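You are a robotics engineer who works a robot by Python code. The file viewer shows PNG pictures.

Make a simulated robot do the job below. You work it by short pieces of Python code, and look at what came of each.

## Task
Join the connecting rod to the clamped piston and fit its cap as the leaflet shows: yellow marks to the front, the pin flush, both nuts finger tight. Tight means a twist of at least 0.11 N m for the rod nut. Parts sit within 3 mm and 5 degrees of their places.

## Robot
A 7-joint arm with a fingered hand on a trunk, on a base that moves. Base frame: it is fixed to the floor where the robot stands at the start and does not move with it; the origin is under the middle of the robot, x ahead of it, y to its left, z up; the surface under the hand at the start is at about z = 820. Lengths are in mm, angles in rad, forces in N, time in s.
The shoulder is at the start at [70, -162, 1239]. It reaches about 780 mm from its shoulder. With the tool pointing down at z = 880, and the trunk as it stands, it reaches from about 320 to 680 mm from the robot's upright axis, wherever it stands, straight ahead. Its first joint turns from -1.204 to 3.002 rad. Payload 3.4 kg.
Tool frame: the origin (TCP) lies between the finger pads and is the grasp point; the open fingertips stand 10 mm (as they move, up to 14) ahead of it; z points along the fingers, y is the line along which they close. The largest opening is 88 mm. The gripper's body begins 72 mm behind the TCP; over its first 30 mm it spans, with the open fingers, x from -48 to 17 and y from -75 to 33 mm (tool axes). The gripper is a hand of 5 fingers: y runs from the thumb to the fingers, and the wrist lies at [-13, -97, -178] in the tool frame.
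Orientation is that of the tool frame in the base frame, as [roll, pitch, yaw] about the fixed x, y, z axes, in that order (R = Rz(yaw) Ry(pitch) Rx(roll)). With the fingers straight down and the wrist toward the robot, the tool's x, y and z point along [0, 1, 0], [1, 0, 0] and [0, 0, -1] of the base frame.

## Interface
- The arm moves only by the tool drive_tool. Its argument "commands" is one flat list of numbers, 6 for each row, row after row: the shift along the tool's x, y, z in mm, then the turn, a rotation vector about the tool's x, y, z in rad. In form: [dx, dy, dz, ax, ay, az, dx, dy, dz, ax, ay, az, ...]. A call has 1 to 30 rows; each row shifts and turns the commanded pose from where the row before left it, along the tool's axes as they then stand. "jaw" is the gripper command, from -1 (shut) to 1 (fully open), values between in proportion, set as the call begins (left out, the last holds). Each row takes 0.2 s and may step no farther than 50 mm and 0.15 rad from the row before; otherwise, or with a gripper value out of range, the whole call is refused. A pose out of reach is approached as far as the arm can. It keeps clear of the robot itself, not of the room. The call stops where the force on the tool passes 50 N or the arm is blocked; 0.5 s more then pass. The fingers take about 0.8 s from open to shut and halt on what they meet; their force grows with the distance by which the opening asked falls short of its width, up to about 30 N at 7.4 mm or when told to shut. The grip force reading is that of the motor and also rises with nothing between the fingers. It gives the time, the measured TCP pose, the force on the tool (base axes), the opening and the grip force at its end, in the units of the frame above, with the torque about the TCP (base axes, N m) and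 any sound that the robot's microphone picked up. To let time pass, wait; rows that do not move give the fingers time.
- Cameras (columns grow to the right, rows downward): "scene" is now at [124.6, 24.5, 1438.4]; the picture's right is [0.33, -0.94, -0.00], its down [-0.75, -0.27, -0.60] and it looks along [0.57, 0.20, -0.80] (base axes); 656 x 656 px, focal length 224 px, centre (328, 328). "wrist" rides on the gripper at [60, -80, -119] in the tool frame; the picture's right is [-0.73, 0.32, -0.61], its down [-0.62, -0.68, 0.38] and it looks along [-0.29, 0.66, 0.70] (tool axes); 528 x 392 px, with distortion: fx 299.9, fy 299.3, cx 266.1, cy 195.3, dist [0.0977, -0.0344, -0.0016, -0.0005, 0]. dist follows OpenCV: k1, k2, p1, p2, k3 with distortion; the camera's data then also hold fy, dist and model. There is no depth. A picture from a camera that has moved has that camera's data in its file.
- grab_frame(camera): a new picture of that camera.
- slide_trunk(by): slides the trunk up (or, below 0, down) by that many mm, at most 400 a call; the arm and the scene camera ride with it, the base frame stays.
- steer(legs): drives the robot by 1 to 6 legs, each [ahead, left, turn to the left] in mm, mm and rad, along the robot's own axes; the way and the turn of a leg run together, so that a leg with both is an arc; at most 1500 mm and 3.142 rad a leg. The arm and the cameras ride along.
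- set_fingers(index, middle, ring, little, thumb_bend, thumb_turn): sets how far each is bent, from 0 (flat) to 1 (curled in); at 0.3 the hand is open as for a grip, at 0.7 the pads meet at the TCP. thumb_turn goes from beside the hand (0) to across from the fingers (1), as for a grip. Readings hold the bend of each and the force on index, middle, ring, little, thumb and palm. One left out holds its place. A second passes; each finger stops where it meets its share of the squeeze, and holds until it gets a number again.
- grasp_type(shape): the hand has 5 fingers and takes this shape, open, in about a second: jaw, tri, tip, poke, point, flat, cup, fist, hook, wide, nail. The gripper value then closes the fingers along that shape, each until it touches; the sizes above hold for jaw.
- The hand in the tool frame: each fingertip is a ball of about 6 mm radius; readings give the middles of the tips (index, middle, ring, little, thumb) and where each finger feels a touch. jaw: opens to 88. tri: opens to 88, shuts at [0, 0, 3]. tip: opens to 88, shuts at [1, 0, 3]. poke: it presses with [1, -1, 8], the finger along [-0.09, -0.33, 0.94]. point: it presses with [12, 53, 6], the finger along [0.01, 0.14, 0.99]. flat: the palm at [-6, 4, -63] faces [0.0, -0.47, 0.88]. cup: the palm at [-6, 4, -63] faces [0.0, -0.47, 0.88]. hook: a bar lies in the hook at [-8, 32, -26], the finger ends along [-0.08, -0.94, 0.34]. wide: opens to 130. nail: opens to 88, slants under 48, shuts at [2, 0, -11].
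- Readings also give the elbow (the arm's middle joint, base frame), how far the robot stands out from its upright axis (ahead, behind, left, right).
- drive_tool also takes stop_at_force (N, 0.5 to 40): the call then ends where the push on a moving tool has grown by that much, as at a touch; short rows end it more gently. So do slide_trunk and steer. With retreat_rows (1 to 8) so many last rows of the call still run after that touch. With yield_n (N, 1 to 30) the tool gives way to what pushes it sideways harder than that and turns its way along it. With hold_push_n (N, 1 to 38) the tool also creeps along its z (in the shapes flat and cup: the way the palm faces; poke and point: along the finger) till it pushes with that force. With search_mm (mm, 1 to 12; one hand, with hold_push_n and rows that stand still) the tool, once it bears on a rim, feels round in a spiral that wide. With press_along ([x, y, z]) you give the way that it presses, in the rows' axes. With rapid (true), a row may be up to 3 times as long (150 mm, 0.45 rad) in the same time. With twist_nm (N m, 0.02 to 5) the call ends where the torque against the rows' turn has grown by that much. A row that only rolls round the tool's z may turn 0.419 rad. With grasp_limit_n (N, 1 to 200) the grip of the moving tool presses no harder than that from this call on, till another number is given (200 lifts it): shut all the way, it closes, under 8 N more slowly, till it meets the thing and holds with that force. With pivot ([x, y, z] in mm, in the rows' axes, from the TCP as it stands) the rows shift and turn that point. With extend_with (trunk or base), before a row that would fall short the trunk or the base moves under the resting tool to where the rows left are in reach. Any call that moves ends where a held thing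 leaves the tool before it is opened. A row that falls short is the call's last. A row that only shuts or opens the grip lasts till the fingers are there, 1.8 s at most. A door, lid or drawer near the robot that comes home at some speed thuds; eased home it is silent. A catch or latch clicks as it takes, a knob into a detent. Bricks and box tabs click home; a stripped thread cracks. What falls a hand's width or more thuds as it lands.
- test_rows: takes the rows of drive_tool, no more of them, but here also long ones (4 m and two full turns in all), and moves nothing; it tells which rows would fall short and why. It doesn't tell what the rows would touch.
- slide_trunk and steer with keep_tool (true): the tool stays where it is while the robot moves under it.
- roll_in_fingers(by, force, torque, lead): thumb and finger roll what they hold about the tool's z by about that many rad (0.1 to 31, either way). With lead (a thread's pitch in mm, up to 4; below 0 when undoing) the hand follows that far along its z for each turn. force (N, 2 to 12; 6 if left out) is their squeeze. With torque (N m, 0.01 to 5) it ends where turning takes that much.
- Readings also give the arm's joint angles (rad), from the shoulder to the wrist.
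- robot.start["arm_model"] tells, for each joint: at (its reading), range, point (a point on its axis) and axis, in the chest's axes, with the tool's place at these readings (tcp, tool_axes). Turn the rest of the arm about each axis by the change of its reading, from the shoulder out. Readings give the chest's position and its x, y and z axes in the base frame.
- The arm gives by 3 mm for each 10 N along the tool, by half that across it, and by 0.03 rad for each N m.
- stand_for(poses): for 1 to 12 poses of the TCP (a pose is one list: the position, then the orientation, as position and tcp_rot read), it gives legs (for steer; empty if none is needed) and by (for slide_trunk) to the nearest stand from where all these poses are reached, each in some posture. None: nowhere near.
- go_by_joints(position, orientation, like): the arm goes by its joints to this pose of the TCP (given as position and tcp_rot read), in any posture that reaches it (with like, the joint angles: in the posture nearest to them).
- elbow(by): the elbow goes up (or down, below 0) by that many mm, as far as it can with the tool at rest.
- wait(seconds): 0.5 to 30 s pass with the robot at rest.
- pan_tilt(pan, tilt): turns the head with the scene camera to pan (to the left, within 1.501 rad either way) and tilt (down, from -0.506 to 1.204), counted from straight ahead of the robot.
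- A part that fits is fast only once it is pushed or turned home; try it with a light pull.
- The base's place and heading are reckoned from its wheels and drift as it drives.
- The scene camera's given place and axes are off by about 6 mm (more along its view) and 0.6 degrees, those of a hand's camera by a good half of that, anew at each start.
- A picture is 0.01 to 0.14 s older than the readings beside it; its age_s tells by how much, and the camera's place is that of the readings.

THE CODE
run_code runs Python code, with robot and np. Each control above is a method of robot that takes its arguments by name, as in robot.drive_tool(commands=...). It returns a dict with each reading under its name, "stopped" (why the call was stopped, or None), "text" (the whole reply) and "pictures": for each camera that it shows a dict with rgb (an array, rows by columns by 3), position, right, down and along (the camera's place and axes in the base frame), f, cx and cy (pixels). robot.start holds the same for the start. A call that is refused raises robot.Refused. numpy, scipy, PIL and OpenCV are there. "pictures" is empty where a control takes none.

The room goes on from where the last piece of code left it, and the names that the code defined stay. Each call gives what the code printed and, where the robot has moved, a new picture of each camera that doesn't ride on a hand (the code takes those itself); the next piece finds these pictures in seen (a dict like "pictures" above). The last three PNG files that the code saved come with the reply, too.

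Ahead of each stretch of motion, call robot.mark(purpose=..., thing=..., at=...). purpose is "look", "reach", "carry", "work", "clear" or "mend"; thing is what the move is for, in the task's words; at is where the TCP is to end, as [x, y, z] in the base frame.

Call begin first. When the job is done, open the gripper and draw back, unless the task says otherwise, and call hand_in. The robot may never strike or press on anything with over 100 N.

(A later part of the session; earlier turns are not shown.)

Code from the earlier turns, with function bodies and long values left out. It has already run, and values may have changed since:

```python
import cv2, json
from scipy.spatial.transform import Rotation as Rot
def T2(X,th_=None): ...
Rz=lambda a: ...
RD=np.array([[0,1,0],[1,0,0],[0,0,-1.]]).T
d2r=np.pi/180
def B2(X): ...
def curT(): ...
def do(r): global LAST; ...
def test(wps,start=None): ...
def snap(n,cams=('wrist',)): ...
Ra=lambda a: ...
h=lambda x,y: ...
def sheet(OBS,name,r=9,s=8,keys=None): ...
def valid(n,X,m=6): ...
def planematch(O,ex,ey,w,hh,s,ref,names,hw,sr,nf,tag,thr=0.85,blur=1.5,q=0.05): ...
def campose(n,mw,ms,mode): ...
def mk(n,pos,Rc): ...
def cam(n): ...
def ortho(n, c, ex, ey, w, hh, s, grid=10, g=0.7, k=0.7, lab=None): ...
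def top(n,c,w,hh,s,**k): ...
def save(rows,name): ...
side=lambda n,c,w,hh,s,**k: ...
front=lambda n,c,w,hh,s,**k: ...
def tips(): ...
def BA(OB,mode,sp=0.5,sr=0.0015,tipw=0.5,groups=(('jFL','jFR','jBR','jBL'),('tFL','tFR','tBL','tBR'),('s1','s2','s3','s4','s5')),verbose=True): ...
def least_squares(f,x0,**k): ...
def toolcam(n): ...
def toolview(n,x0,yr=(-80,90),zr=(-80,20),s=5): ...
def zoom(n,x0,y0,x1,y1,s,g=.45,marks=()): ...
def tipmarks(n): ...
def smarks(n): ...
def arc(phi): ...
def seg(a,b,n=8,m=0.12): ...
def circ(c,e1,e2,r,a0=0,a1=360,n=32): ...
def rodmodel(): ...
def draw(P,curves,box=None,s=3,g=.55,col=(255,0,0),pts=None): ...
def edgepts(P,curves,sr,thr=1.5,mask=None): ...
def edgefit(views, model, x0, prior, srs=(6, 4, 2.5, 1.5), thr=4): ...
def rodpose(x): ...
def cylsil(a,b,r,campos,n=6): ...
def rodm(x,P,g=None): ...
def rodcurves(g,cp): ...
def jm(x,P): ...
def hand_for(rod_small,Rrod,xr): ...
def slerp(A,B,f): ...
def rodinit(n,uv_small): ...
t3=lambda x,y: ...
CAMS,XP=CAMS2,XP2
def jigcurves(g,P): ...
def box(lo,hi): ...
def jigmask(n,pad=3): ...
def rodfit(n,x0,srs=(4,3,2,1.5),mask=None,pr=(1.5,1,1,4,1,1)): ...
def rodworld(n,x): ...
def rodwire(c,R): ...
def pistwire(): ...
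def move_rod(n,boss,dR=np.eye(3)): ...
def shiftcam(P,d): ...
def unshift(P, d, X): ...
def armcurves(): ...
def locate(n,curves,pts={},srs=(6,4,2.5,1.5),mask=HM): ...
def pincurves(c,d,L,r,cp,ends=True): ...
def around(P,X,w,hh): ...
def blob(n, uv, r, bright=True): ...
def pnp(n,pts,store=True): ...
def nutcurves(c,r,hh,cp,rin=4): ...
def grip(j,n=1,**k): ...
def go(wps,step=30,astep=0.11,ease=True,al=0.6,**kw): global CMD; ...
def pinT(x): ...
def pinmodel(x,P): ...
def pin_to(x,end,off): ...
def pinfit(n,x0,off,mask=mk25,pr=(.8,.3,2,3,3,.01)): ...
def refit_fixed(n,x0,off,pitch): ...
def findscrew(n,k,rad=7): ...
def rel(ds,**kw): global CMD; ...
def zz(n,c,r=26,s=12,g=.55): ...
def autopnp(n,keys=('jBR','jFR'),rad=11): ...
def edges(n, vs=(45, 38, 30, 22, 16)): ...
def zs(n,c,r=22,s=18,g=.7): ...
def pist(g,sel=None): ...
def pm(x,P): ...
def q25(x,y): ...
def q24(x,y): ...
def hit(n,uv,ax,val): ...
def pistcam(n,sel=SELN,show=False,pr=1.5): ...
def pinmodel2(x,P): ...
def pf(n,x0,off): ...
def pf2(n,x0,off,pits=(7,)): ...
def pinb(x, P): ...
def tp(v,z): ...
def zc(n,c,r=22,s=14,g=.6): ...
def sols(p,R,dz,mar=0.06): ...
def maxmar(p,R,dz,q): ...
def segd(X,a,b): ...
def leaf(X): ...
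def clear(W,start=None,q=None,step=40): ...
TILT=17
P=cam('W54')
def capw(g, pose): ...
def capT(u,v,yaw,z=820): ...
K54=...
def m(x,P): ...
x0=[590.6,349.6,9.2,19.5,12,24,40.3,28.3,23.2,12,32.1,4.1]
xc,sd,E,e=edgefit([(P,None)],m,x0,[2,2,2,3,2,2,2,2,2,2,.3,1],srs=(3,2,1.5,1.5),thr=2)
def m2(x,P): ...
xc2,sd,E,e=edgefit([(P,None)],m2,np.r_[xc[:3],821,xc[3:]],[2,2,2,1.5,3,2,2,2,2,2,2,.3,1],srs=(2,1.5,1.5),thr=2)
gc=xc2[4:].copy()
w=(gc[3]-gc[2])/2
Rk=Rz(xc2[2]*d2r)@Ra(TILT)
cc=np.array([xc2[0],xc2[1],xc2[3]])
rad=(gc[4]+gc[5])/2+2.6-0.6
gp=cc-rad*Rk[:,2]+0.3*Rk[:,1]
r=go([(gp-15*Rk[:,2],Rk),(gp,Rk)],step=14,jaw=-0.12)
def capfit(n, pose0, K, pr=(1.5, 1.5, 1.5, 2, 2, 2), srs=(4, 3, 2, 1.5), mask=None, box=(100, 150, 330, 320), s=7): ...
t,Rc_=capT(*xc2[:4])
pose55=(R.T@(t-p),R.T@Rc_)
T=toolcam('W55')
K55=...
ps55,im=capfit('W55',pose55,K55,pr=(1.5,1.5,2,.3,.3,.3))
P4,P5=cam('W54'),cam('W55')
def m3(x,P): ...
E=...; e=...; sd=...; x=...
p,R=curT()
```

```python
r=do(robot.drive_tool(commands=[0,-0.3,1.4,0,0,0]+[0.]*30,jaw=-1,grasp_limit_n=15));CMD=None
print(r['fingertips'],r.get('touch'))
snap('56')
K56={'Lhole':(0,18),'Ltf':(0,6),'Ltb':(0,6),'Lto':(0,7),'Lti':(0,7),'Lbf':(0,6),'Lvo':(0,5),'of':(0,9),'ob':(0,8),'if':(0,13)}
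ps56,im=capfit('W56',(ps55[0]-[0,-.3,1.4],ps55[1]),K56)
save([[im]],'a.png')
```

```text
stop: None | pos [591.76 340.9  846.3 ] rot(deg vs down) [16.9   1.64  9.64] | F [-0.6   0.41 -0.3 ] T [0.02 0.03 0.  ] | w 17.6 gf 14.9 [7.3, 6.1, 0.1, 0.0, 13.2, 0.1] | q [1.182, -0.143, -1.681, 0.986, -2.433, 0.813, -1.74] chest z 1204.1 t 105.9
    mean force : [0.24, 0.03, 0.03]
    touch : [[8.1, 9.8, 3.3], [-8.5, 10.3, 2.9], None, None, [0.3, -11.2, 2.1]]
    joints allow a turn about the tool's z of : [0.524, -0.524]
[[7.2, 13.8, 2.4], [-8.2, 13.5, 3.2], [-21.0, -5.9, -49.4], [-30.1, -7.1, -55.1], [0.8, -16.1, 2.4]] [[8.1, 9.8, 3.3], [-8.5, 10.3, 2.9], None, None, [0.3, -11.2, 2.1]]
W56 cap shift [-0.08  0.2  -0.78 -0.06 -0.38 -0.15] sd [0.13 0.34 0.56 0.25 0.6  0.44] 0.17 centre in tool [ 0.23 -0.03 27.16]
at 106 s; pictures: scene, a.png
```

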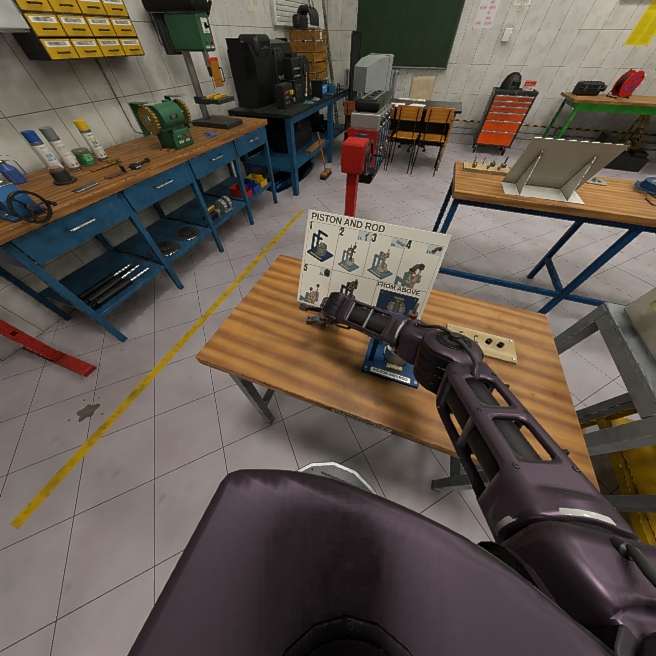

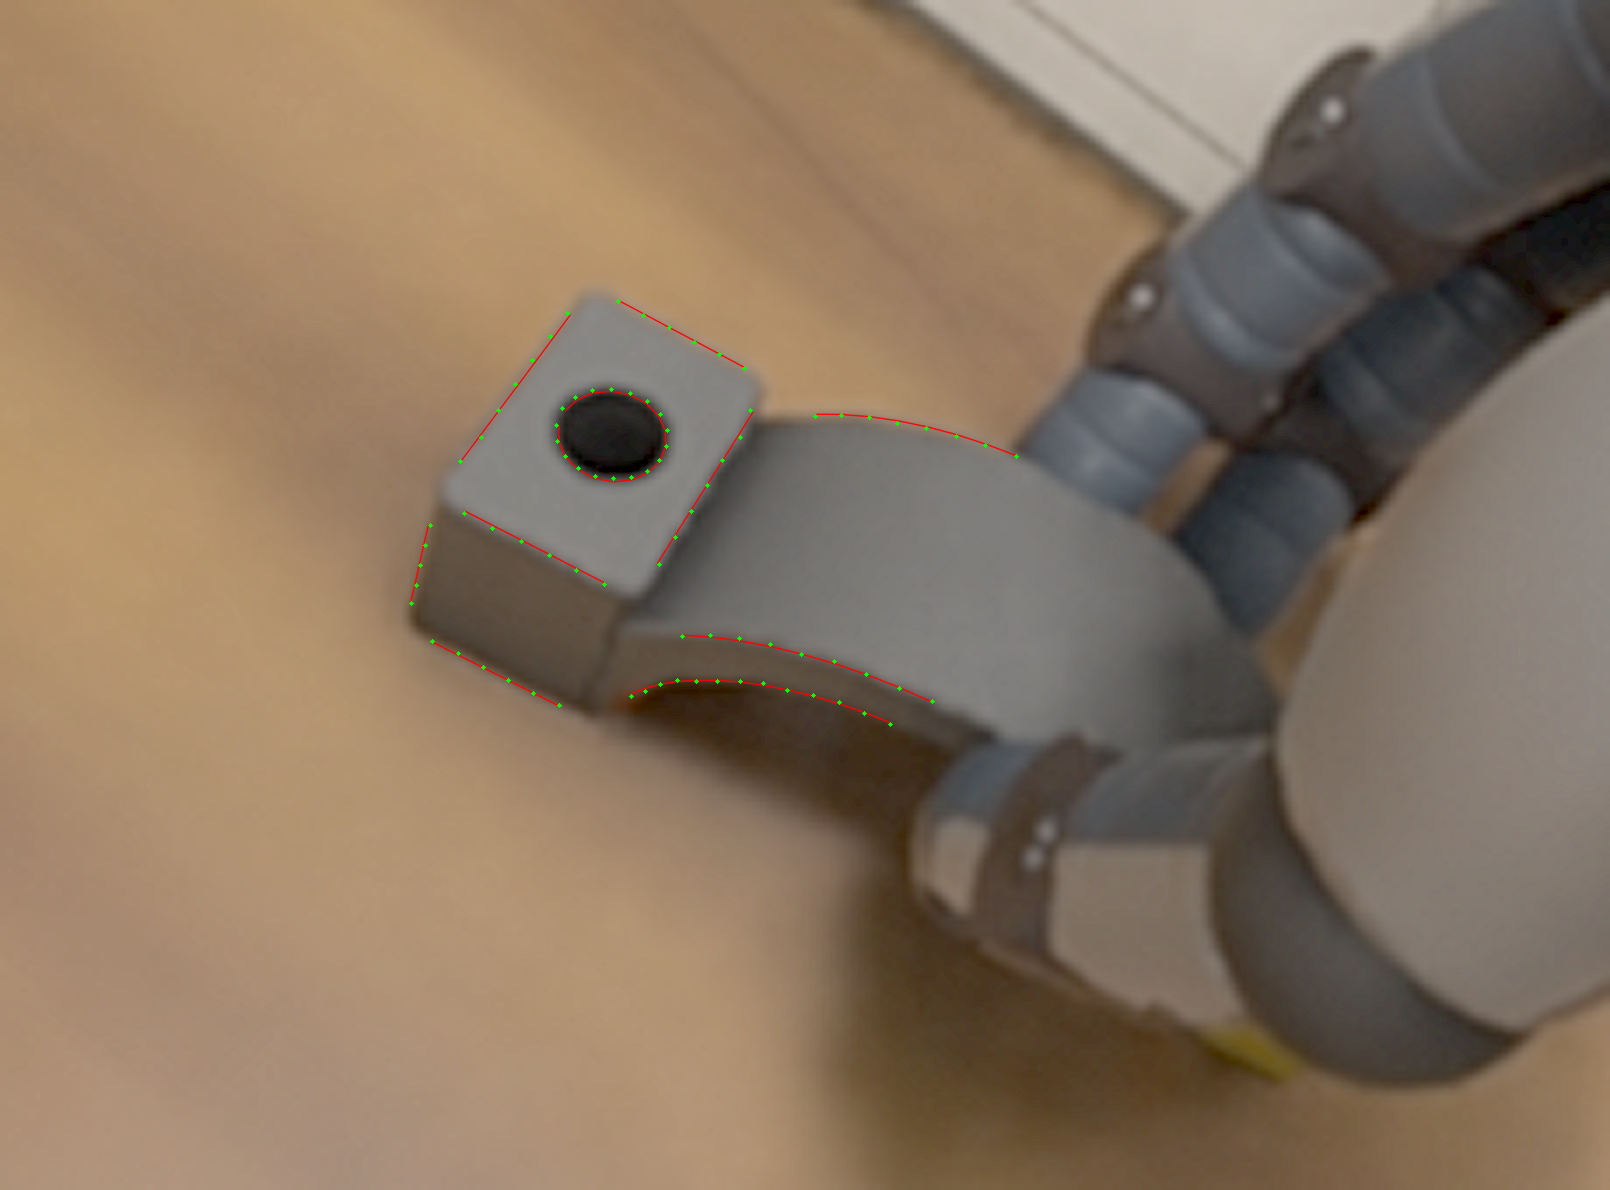

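```python
p,R=curT()
robot.mark(purpose='carry',thing='cap',at=B2([533,85,1021]).tolist())
r=go([(p+[0,0,8],R),(p+[-2,-2,28],R)],step=9)
print(r['fingertips'],r.get('touch'))
snap('57')
ps57,im=capfit('W57',ps56,K56)
save([[im]],'a.png')
```

```text
stop: None | pos [589.72 338.   874.8 ] rot(deg vs down) [16.9   1.64  9.64] | F [-0.19 -0.57 -1.  ] T [-0.   -0.03  0.02] | w 17.4 gf 14.5 [7.6, 6.0, 0.0, 0.0, 13.8, 0.0] | q [1.237, -0.105, -1.663, 1.094, -2.41, 0.887, -1.717] chest z 1204.1 t 107.5
    touch : [[7.3, 10.8, 3.0], [-7.5, 10.0, 2.7], None, None, [-0.3, -12.2, 0.9]]
    joints allow a turn about the tool's z of : [0.698, -0.524]
[[5.9, 12.7, 3.1], [-8.2, 13.5, 3.2], [-20.9, -3.6, -55.0], [-30.9, -4.5, -59.2], [0.8, -16.1, 2.4]] [[7.3, 10.8, 3.0], [-7.5, 10.0, 2.7], None, None, [-0.3, -12.2, 0.9]]
W57 cap shift [-1.67  0.56  1.37  0.42 -2.51  0.89] sd [0.16 0.42 0.75 0.35 0.9  0.52] 0.25 centre in tool [-1.44  0.54 28.53]
at 108 s; pictures: scene, a.png
```

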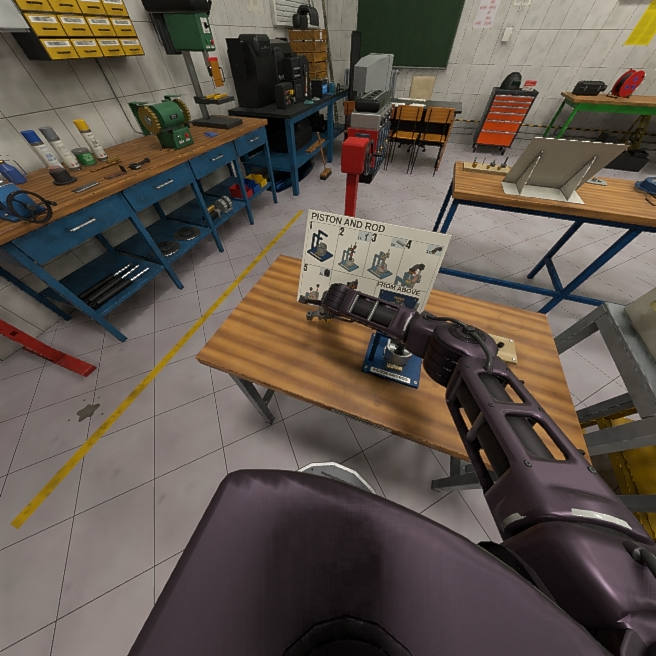

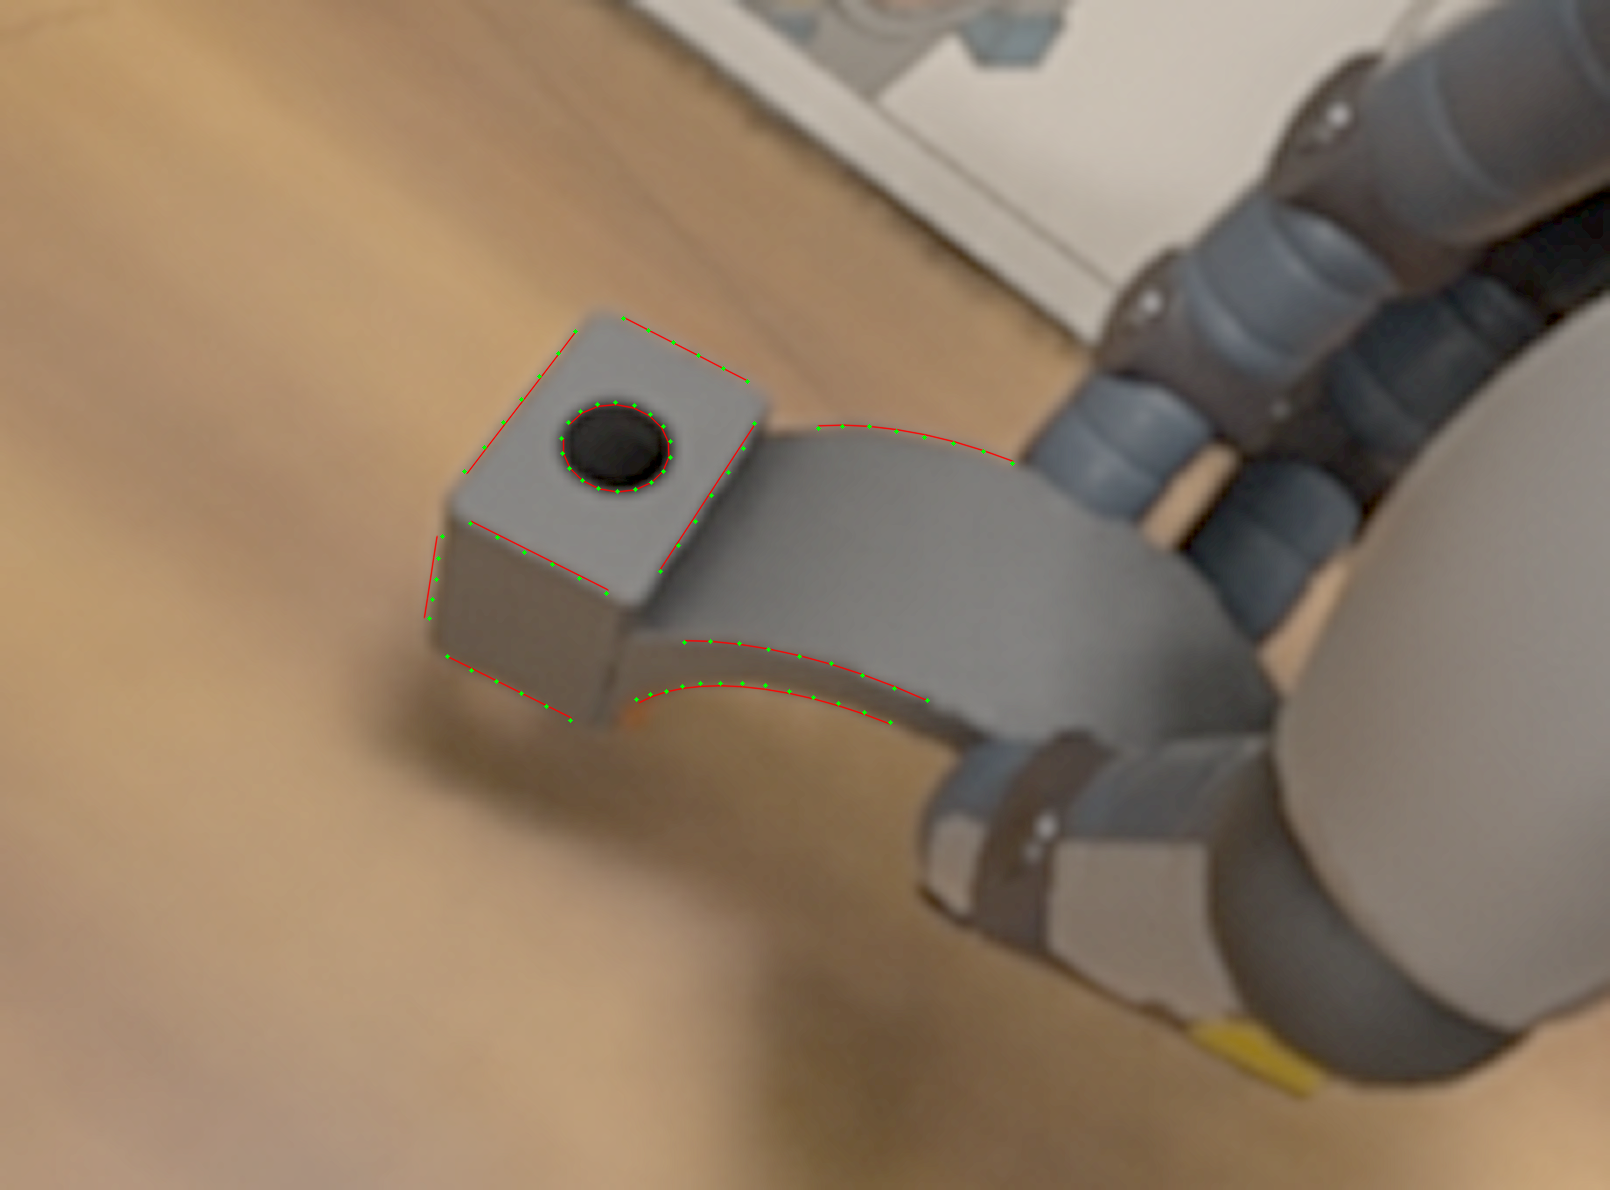

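```python
def cap_to(ps,t,Rw):
    Rh=Rw@ps[1].T;return np.array(t,float)-Rh@ps[0],Rh
tW,RW=capT(541,85,-90,1054)
pa,Rq=cap_to(ps57,tW,RW);print(pa,np.degrees(Rot.from_matrix(Rz(np.pi/2)@Rq@RD.T).as_rotvec()))
p,R=curT()
W2_=[((582,325,950),slerp(R,Rq,.03)),((562,275,1045),slerp(R,Rq,.28)),((542,175,1088),slerp(R,Rq,.68)),(pa,Rq)]
q_=clear(W2_,step=60);print(q_)
t_=test(W2_+[(pa-[0,0,60],Rq)])
if 'every row is in reach' in t_['text']:
    r=go(W2_,step=30,astep=0.10)
    print(r['fingertips'],r.get('touch'))
    snap('58',('wrist','scene'))
    save([[zoom('W58',0,0,528,392,3)]],'a.png')
```

```text
[ 532.63   85.54 1081.31] [19.91 -0.08  0.56]
[584. 328. 932.] 0.2 forearm 109 wrist 135 hand 99 leaflet 69 elbow [ 408.    7. 1130.]
[576. 310. 979.] 0.2 forearm 138 wrist 153 hand 103 leaflet 97 elbow [ 415.   -8. 1154.]
[ 567.  287. 1021.] 0.1 forearm 185 wrist 177 hand 91 leaflet 124 elbow [ 419.  -15. 1212.]
[ 560.  263. 1050.] 0.3 forearm 231 wrist 193 hand 93 leaflet 146 elbow [ 409.  -12. 1281.]
[ 554.  235. 1062.] 0.1 forearm 250 wrist 188 hand 95 leaflet 159 elbow [ 396.   -8. 1321.]
[ 548.  207. 1074.] 0.0 forearm 263 wrist 187 hand 84 leaflet 173 elbow [ 380.   -2. 1353.]
[ 543.  179. 1086.] 0.0 forearm 270 wrist 187 hand 71 leaflet 189 elbow [ 364.    3. 1379.]
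[ 539.  148. 1086.] 0.0 forearm 262 wrist 177 hand 55 leaflet 198 elbow [ 355.    6. 1391.]
[ 536.  117. 1084.] 0.0 forearm 251 wrist 166 hand 52 leaflet 207 elbow [ 349.    7. 1398.]
[ 533.   86. 1081.] 0.0 forearm 239 wrist 157 hand 50 leaflet 216 elbow [ 345.    6. 1402.]
[ 2.34 -0.06 -2.4   1.74 -1.23  1.36 -0.11]
every row is in reach
fingertips at the last pose, as now bent (base frame): [[487.0, 241.0, 1020.0], [475.0, 237.0, 1015.0], [439.0, 242.0, 1065.0], [428.0, 240.0, 1065.0], [472.0, 266.0, 1019.0]]
stop: None | pos [ 531.66   82.3  1082.8 ] rot(deg vs down) [ 15.37 -15.79 -88.47] | F [-0.28  0.41 -1.9 ] T [ 0.06 -0.   -0.03] | w 16.7 gf 15.2 [7.3, 6.2, 0.0, 0.0, 13.5, 0.1] | q [2.304, -0.026, -2.347, 1.754, -1.278, 1.421, -0.082] chest z 1206.1 t 112.3
    touch : [[7.6, 10.3, 3.3], [-7.0, 8.3, 2.9], None, None, [1.2, -12.4, 2.1]]
    joints allow a turn about the tool's z of : [3.142, -2.618]
[[7.4, 13.2, 3.3], [-7.3, 13.3, 2.6], [-20.9, -3.6, -55.0], [-30.9, -4.5, -59.2], [0.4, -16.3, 2.4]] [[7.6, 10.3, 3.3], [-7.0, 8.3, 2.9], None, None, [1.2, -12.4, 2.1]]
at 112 s; pictures: scene, a.png
```

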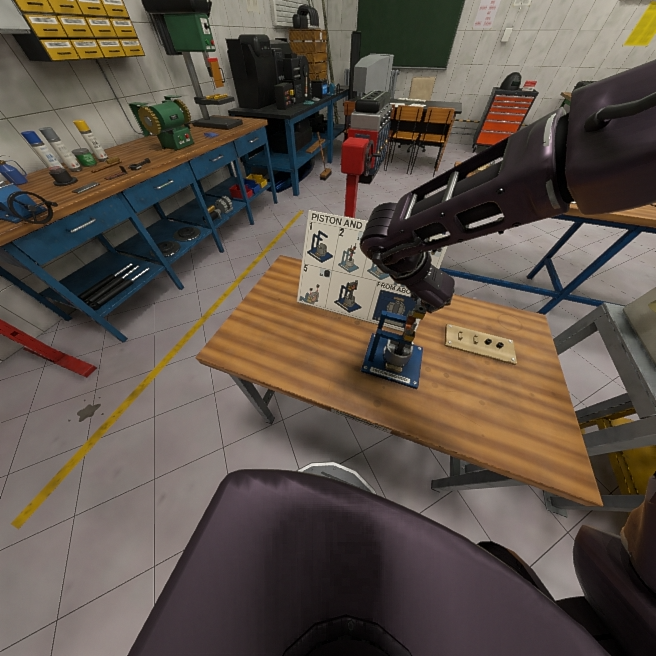

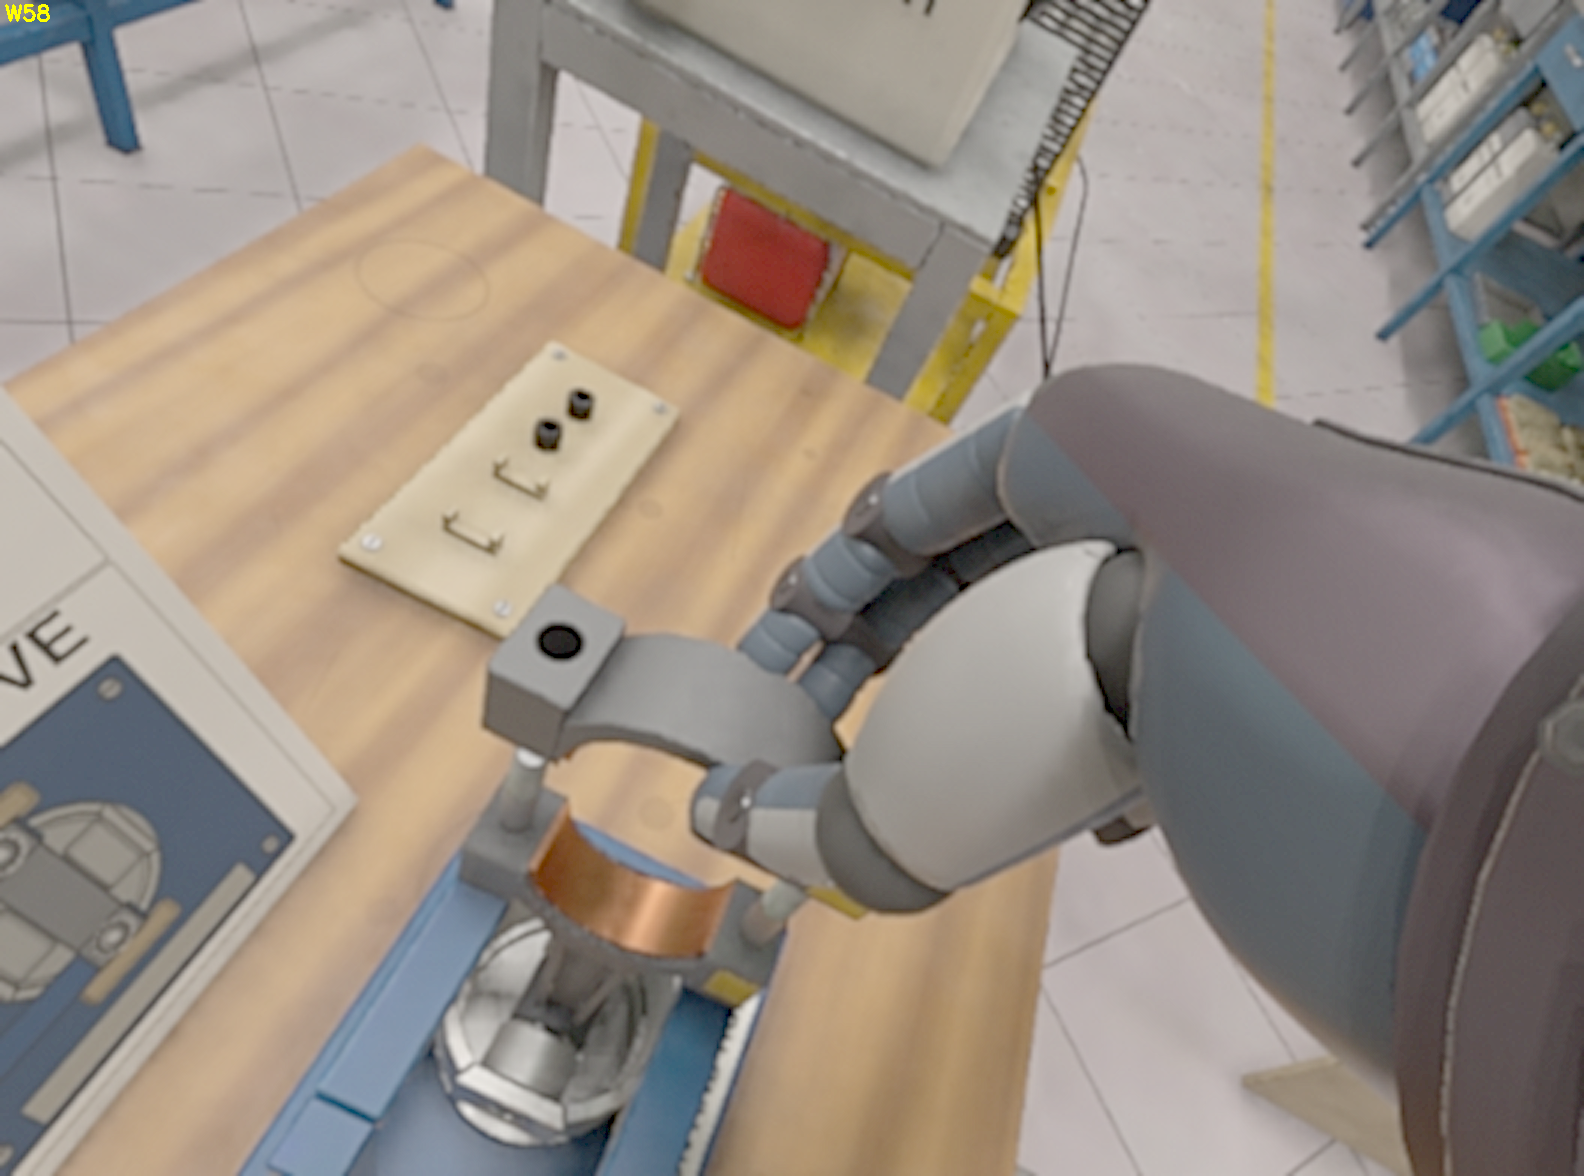

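```python
save([[zoom('W58',135,185,305,392,7,.6)]],'a.png')
save([[zoom('W53',0,0,528,392,2),cv2.resize(zoom('S58',380,280,460,365,10,.6),(738,784))]],'b.png')
```

```text
at 112 s; pictures: a.png, b.png
```

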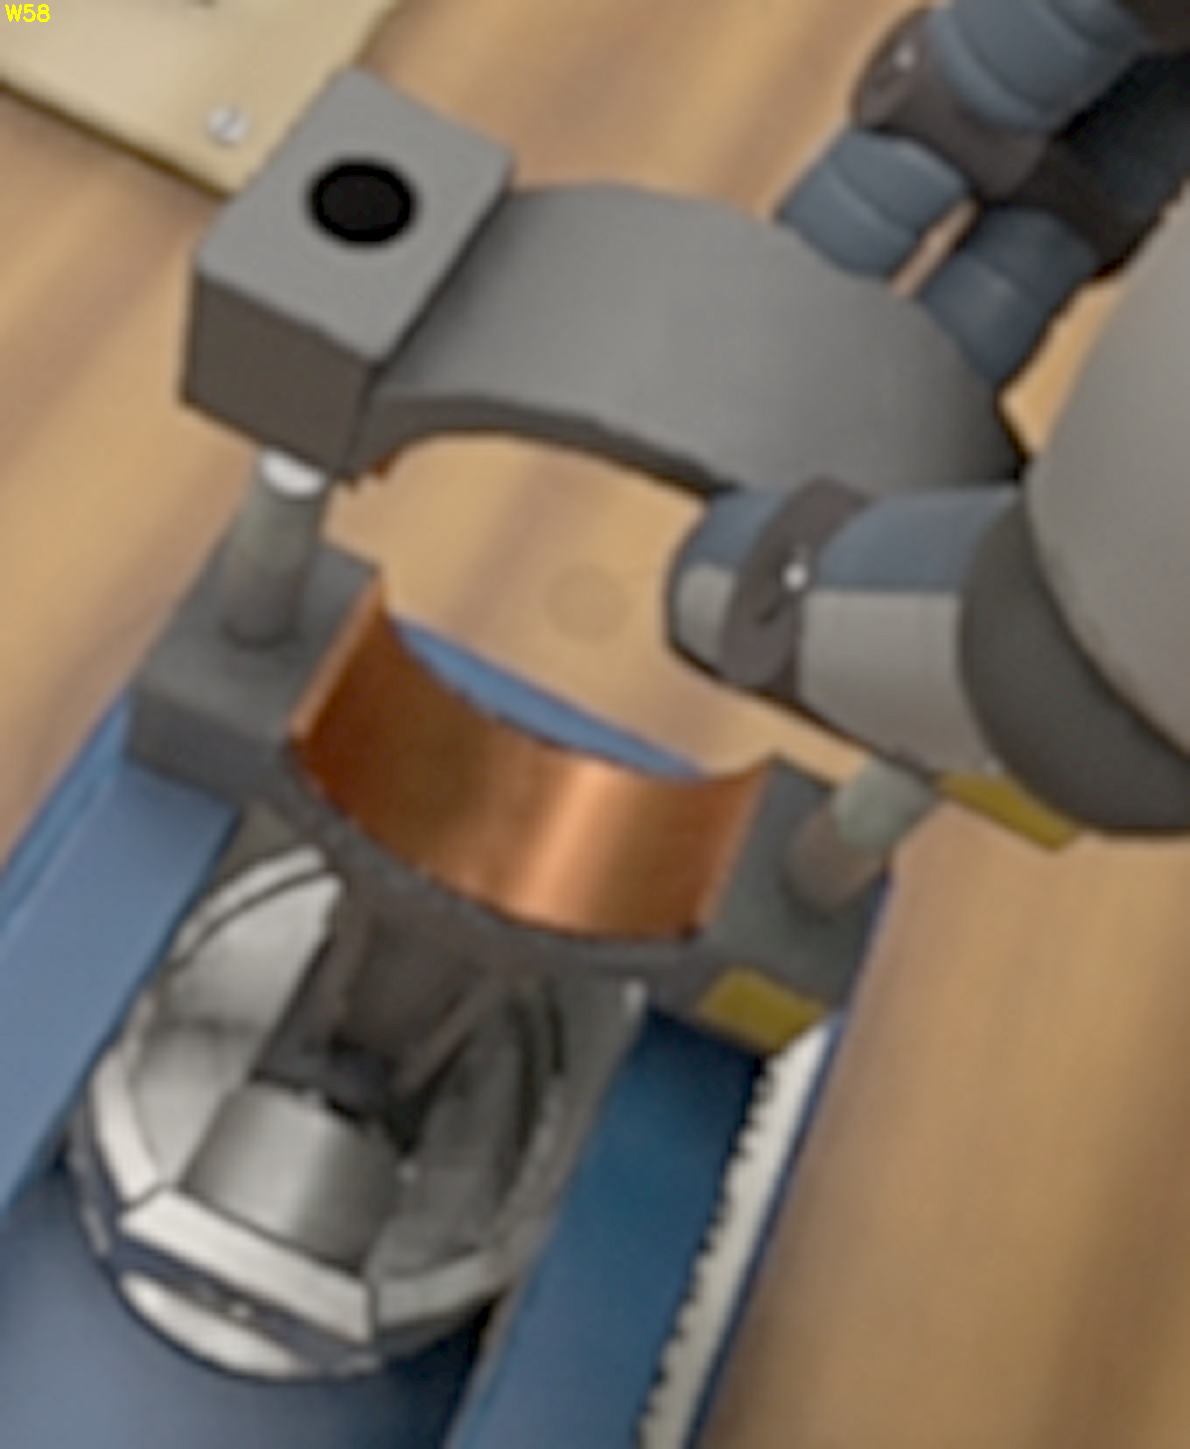

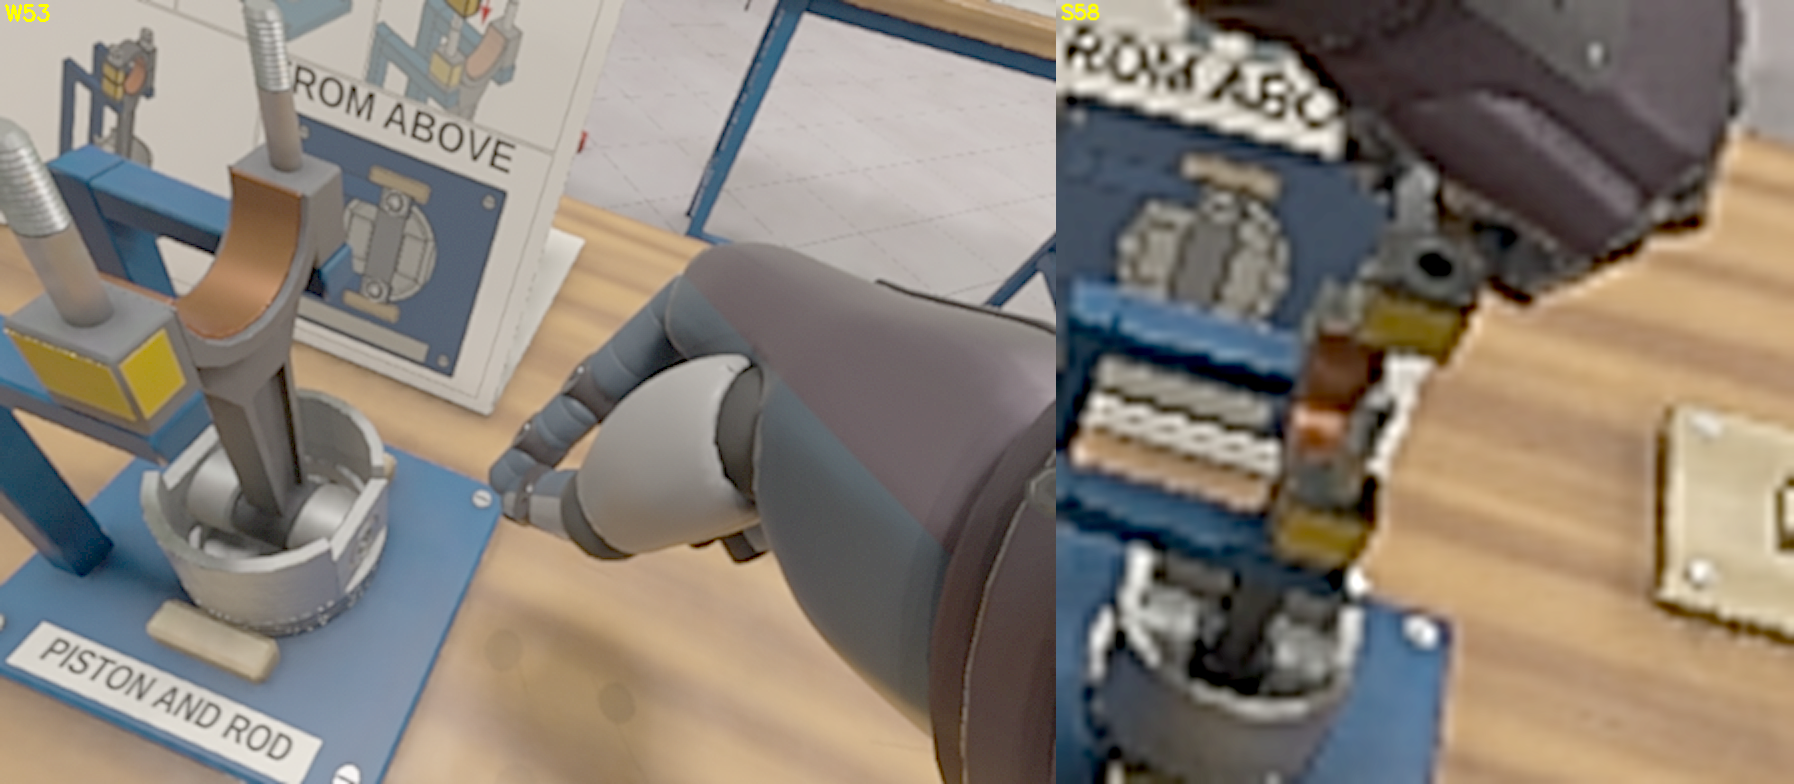

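```python
off53=pistcam('W53',{'Fo':(3,27),'Fi':(3,27),'Bo':(0,13),'Bi':(0,13),'Ro':(0,10),'Ri':(2,10)})
off58=pistcam('W58',{'Lo':(0,10),'Li':(0,10),'Bo':(19,27),'Bi':(12,27),'Fo':(0,4),'Fi':(0,4)},pr=2)
def bigw(g,pose,P):
    tb,W,hb,Rb,ws,rs,Hs,rt=g;t,R=pose;X,Y,Z=np.eye(3);cp=R.T@(P['position']-t);C={}
    for nm,s in(('B',1),('F',-1)):
        a=cylsil(np.array([s*ws,0,3.]),np.array([s*ws,0,17.]),rs,cp,8);b=cylsil(np.array([s*ws,0,22.]),np.array([s*ws,0,Hs-5]),rt,cp,6)
        C[nm+'s0'],C[nm+'s1'],C[nm+'t0'],C[nm+'t1']=a[0],a[1],b[0],b[1]
        C[nm+'o']=seg((s*W,-tb,0),(s*W,tb,0),8,.15);C[nm+'r']=seg((s*25,-tb,0),(s*W,-tb,0),6,.15);C[nm+'l']=seg((s*25,tb,0),(s*W,tb,0),6,.15)
        C[nm+'lb']=seg((s*25,tb,-hb),(s*W,tb,-hb),6,.15);C[nm+'rb']=seg((s*25,-tb,-hb),(s*W,-tb,-hb),6,.15)
        C[nm+'tip']=circ((s*ws,0,Hs),X,Y,2.7,0,340,18)
    C['ar']=circ((0,-tb,0),X,Z,Rb,190,350,33);C['al']=circ((0,tb,0),X,Z,Rb,190,350,33)
    return {k:c@R.T+t for k,c in C.items()}
def bigT(x): return np.array(x[:3]),Rot.from_rotvec(np.array(x[3:6])*d2r).as_matrix()
gb=[11,39.9,24.6,23.15,32.1,3.75,38,4.0];xb=[541,85,995.5,0,0,0]
P3,P8=cam('W53'),cam('W58')
save([[draw(P3,list(bigw(gb,bigT(xb),P3).values()),(0,0,200,240),5),cv2.resize(draw(P8,list(bigw(gb,bigT(xb),P8).values()),(140,225,290,350),7),(1050,875)).copy().tolist() and np.vstack([draw(P8,list(bigw(gb,bigT(xb),P8).values()),(140,225,290,350),6),np.zeros((450,900,3),np.uint8)])]],'a.png')
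```

```text
W53 off [-0.19  0.56  0.5 ] [0.12 0.1  0.29] 0.19 true TCP [533.12  -0.92 953.9 ]
W58 off [0.67 2.39 1.24] [0.16 0.29 1.89] 0.37 true TCP [ 532.32   84.69 1084.04]
at 112 s; pictures: a.png
```

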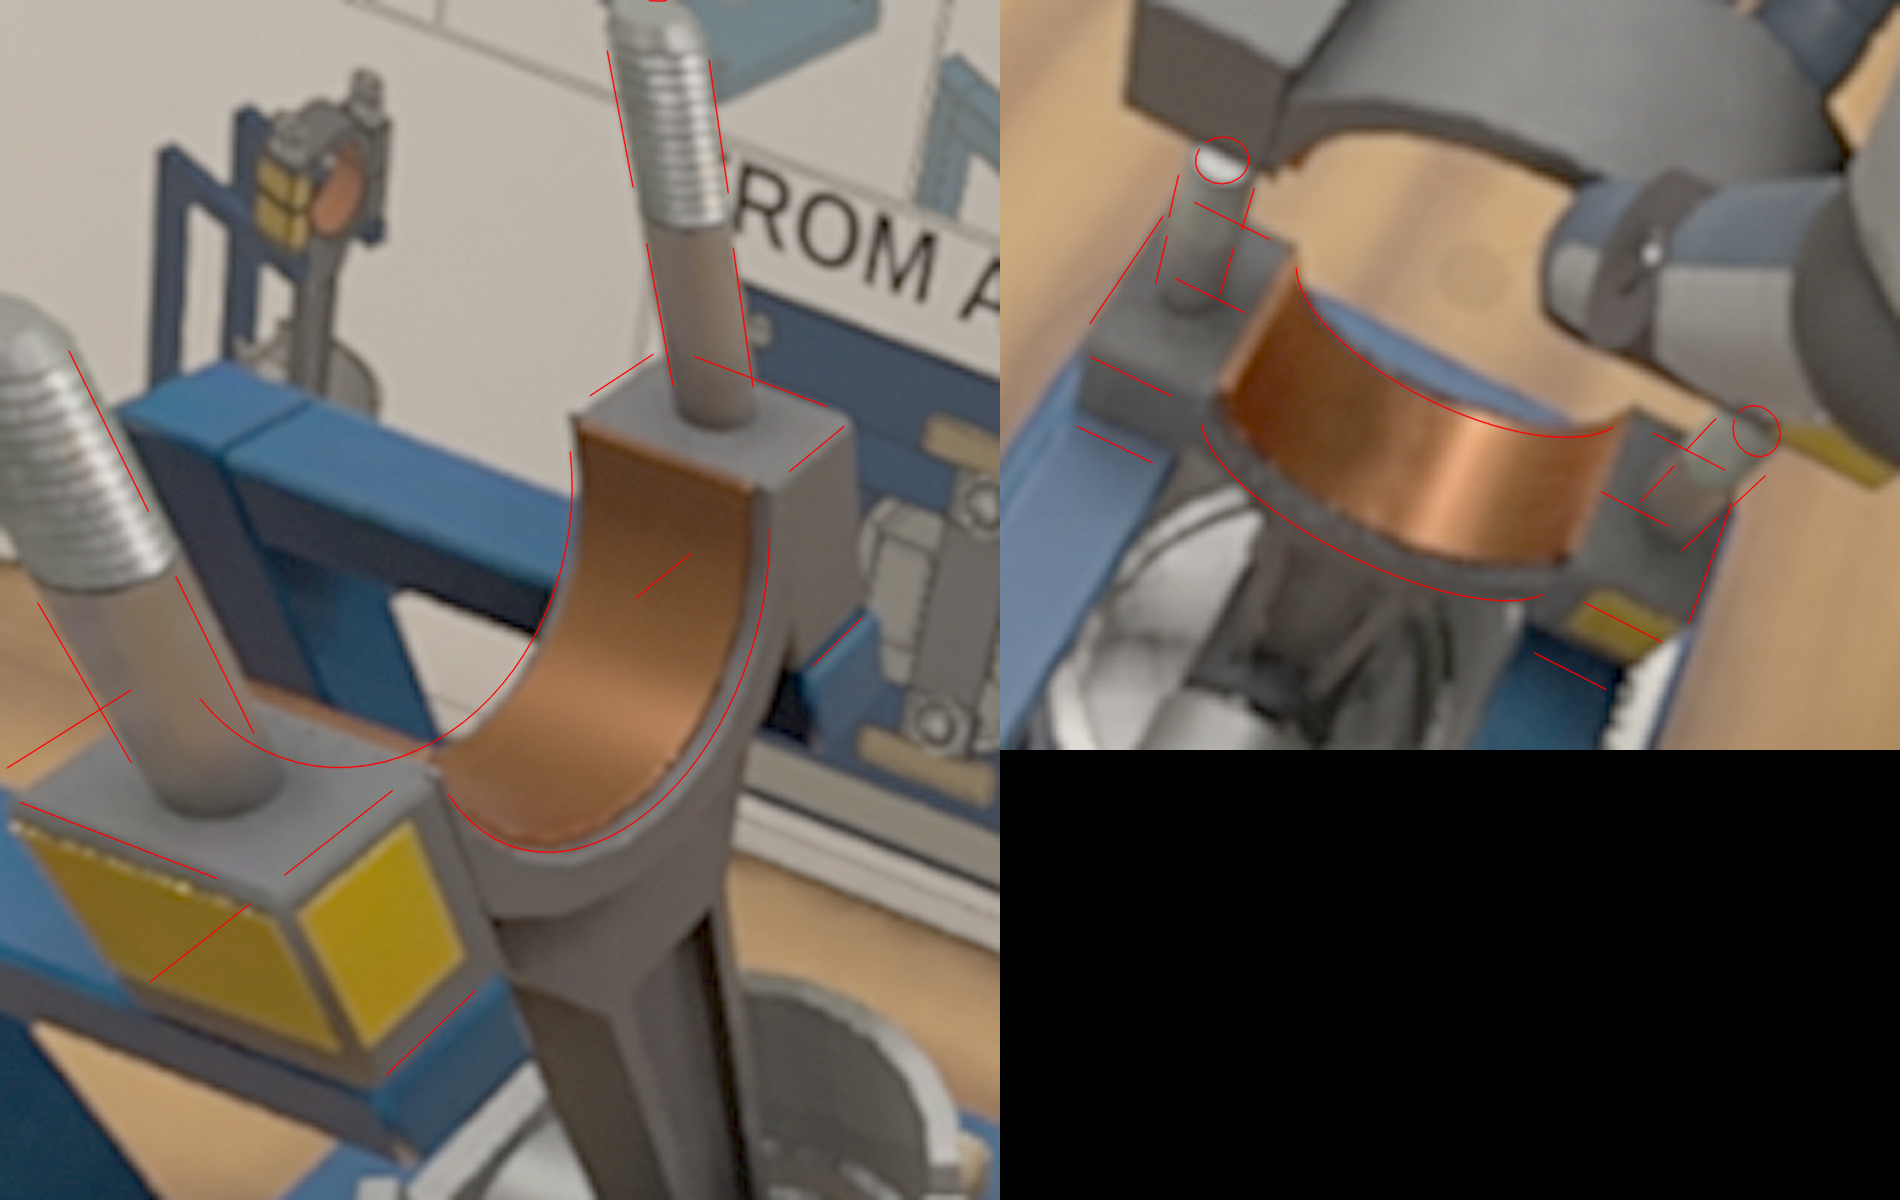

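```python
def bigw(g,pose,P):
    tb,W,hb,Rb,ws,rs,Hs,rt,ts=g;t,R=pose;X,Y,Z=np.eye(3);cp=R.T@(P['position']-t);C={}
    for nm,s in(('B',1),('F',-1)):
        a=cylsil(np.array([s*ws,0,3.]),np.array([s*ws,0,17.]),rs,cp,8);b=cylsil(np.array([s*ws,0,22.]),np.array([s*ws,0,32.]),rt,cp,6)
        C[nm+'s0'],C[nm+'s1'],C[nm+'t0'],C[nm+'t1']=a[0],a[1],b[0],b[1]
        C[nm+'o']=seg((s*W,-tb,0),(s*W,tb,0),8,.15);C[nm+'r']=seg((s*25,-tb,0),(s*W,-tb,0),6,.15);C[nm+'l']=seg((s*25,tb,0),(s*W,tb,0),6,.15)
        C[nm+'lb']=seg((s*25,tb,-hb),(s*W,tb,-hb),6,.15);C[nm+'rb']=seg((s*25,-tb,-hb),(s*W,-tb,-hb),6,.15)
        C[nm+'tip']=circ((s*ws,0,Hs),X,Y,2.4,0,340,18);C[nm+'sh']=seg((s*23.4,-ts,0),(s*23.4,ts,0),8,.15)
    C['ar']=circ((0,-ts,0),X,Z,Rb,190,350,33);C['al']=circ((0,ts,0),X,Z,Rb,190,350,33)
    return {k:c@R.T+t for k,c in C.items()}
CAMS.pop('W58');P8=cam('W58');P3=cam('W53');P3['i']=0;P8['i']=1
KB53={'Bs0':(0,8),'Bs1':(0,8),'Bt0':(0,6),'Bt1':(0,6),'Fs0':(1,8),'Fs1':(1,8),'Ft0':(0,6),'Ft1':(0,6),'Bl':(0,6),'Br':(0,6),'Bo':(0,2),'Fo':(0,8),'Fr':(0,6),'Fl':(3,6),'Frb':(0,6),'ar':(4,33),'al':(15,33)}
KB58={'Bs0':(0,8),'Bs1':(0,8),'Bt0':(0,5),'Bt1':(0,5),'Fs0':(0,8),'Fs1':(0,8),'Bo':(1,8),'Fo':(1,8),'Br':(0,2),'Fr':(0,2),'Blb':(0,6),'Flb':(0,6),'ar':(0,33),'al':(0,33),'Btip':(1,8)}
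def m4(x,P):
    C=bigw(x[6:15],bigT(x),P);d=x[15:18]*P['i'];return [C[k][a:b]-d for k,(a,b) in (KB58 if P['i'] else KB53).items()]
x0=np.r_[541,85,995,0,0,0,11,39.9,24.6,22,32.1,3.75,37,3.9,9.8,0.5,0.5,0]
xb,sd,E,e=edgefit([(P3,None),(P8,None)],m4,x0,[2,2,2,2,2,2,1,1,1.5,1.5,.05,.4,2,.4,1,2,2,2],srs=(4,3,2,1.5,1.5),thr=2);print(xb,sd,e)
save([[draw(P3,m4(xb,P3),(0,0,200,240),5,pts=E[0]),np.vstack([draw(P8,m4(xb,P8),(140,225,290,350),6,pts=E[1]),np.zeros((450,900,3),np.uint8)])]],'a.png')
```

```text
[540.39  83.96 995.11   0.87   0.17   1.51  10.79  39.2   23.04  22.34  32.1    4.04  32.     3.79   9.35   0.24   2.36  -3.72] [0.23 0.26 0.27 0.16 0.12 0.1  0.07 0.12 0.2  0.09 0.05 0.03 0.6  0.05 0.04 0.22 0.4  0.62] 0.2349223870632231
at 112 s; pictures: a.png
```

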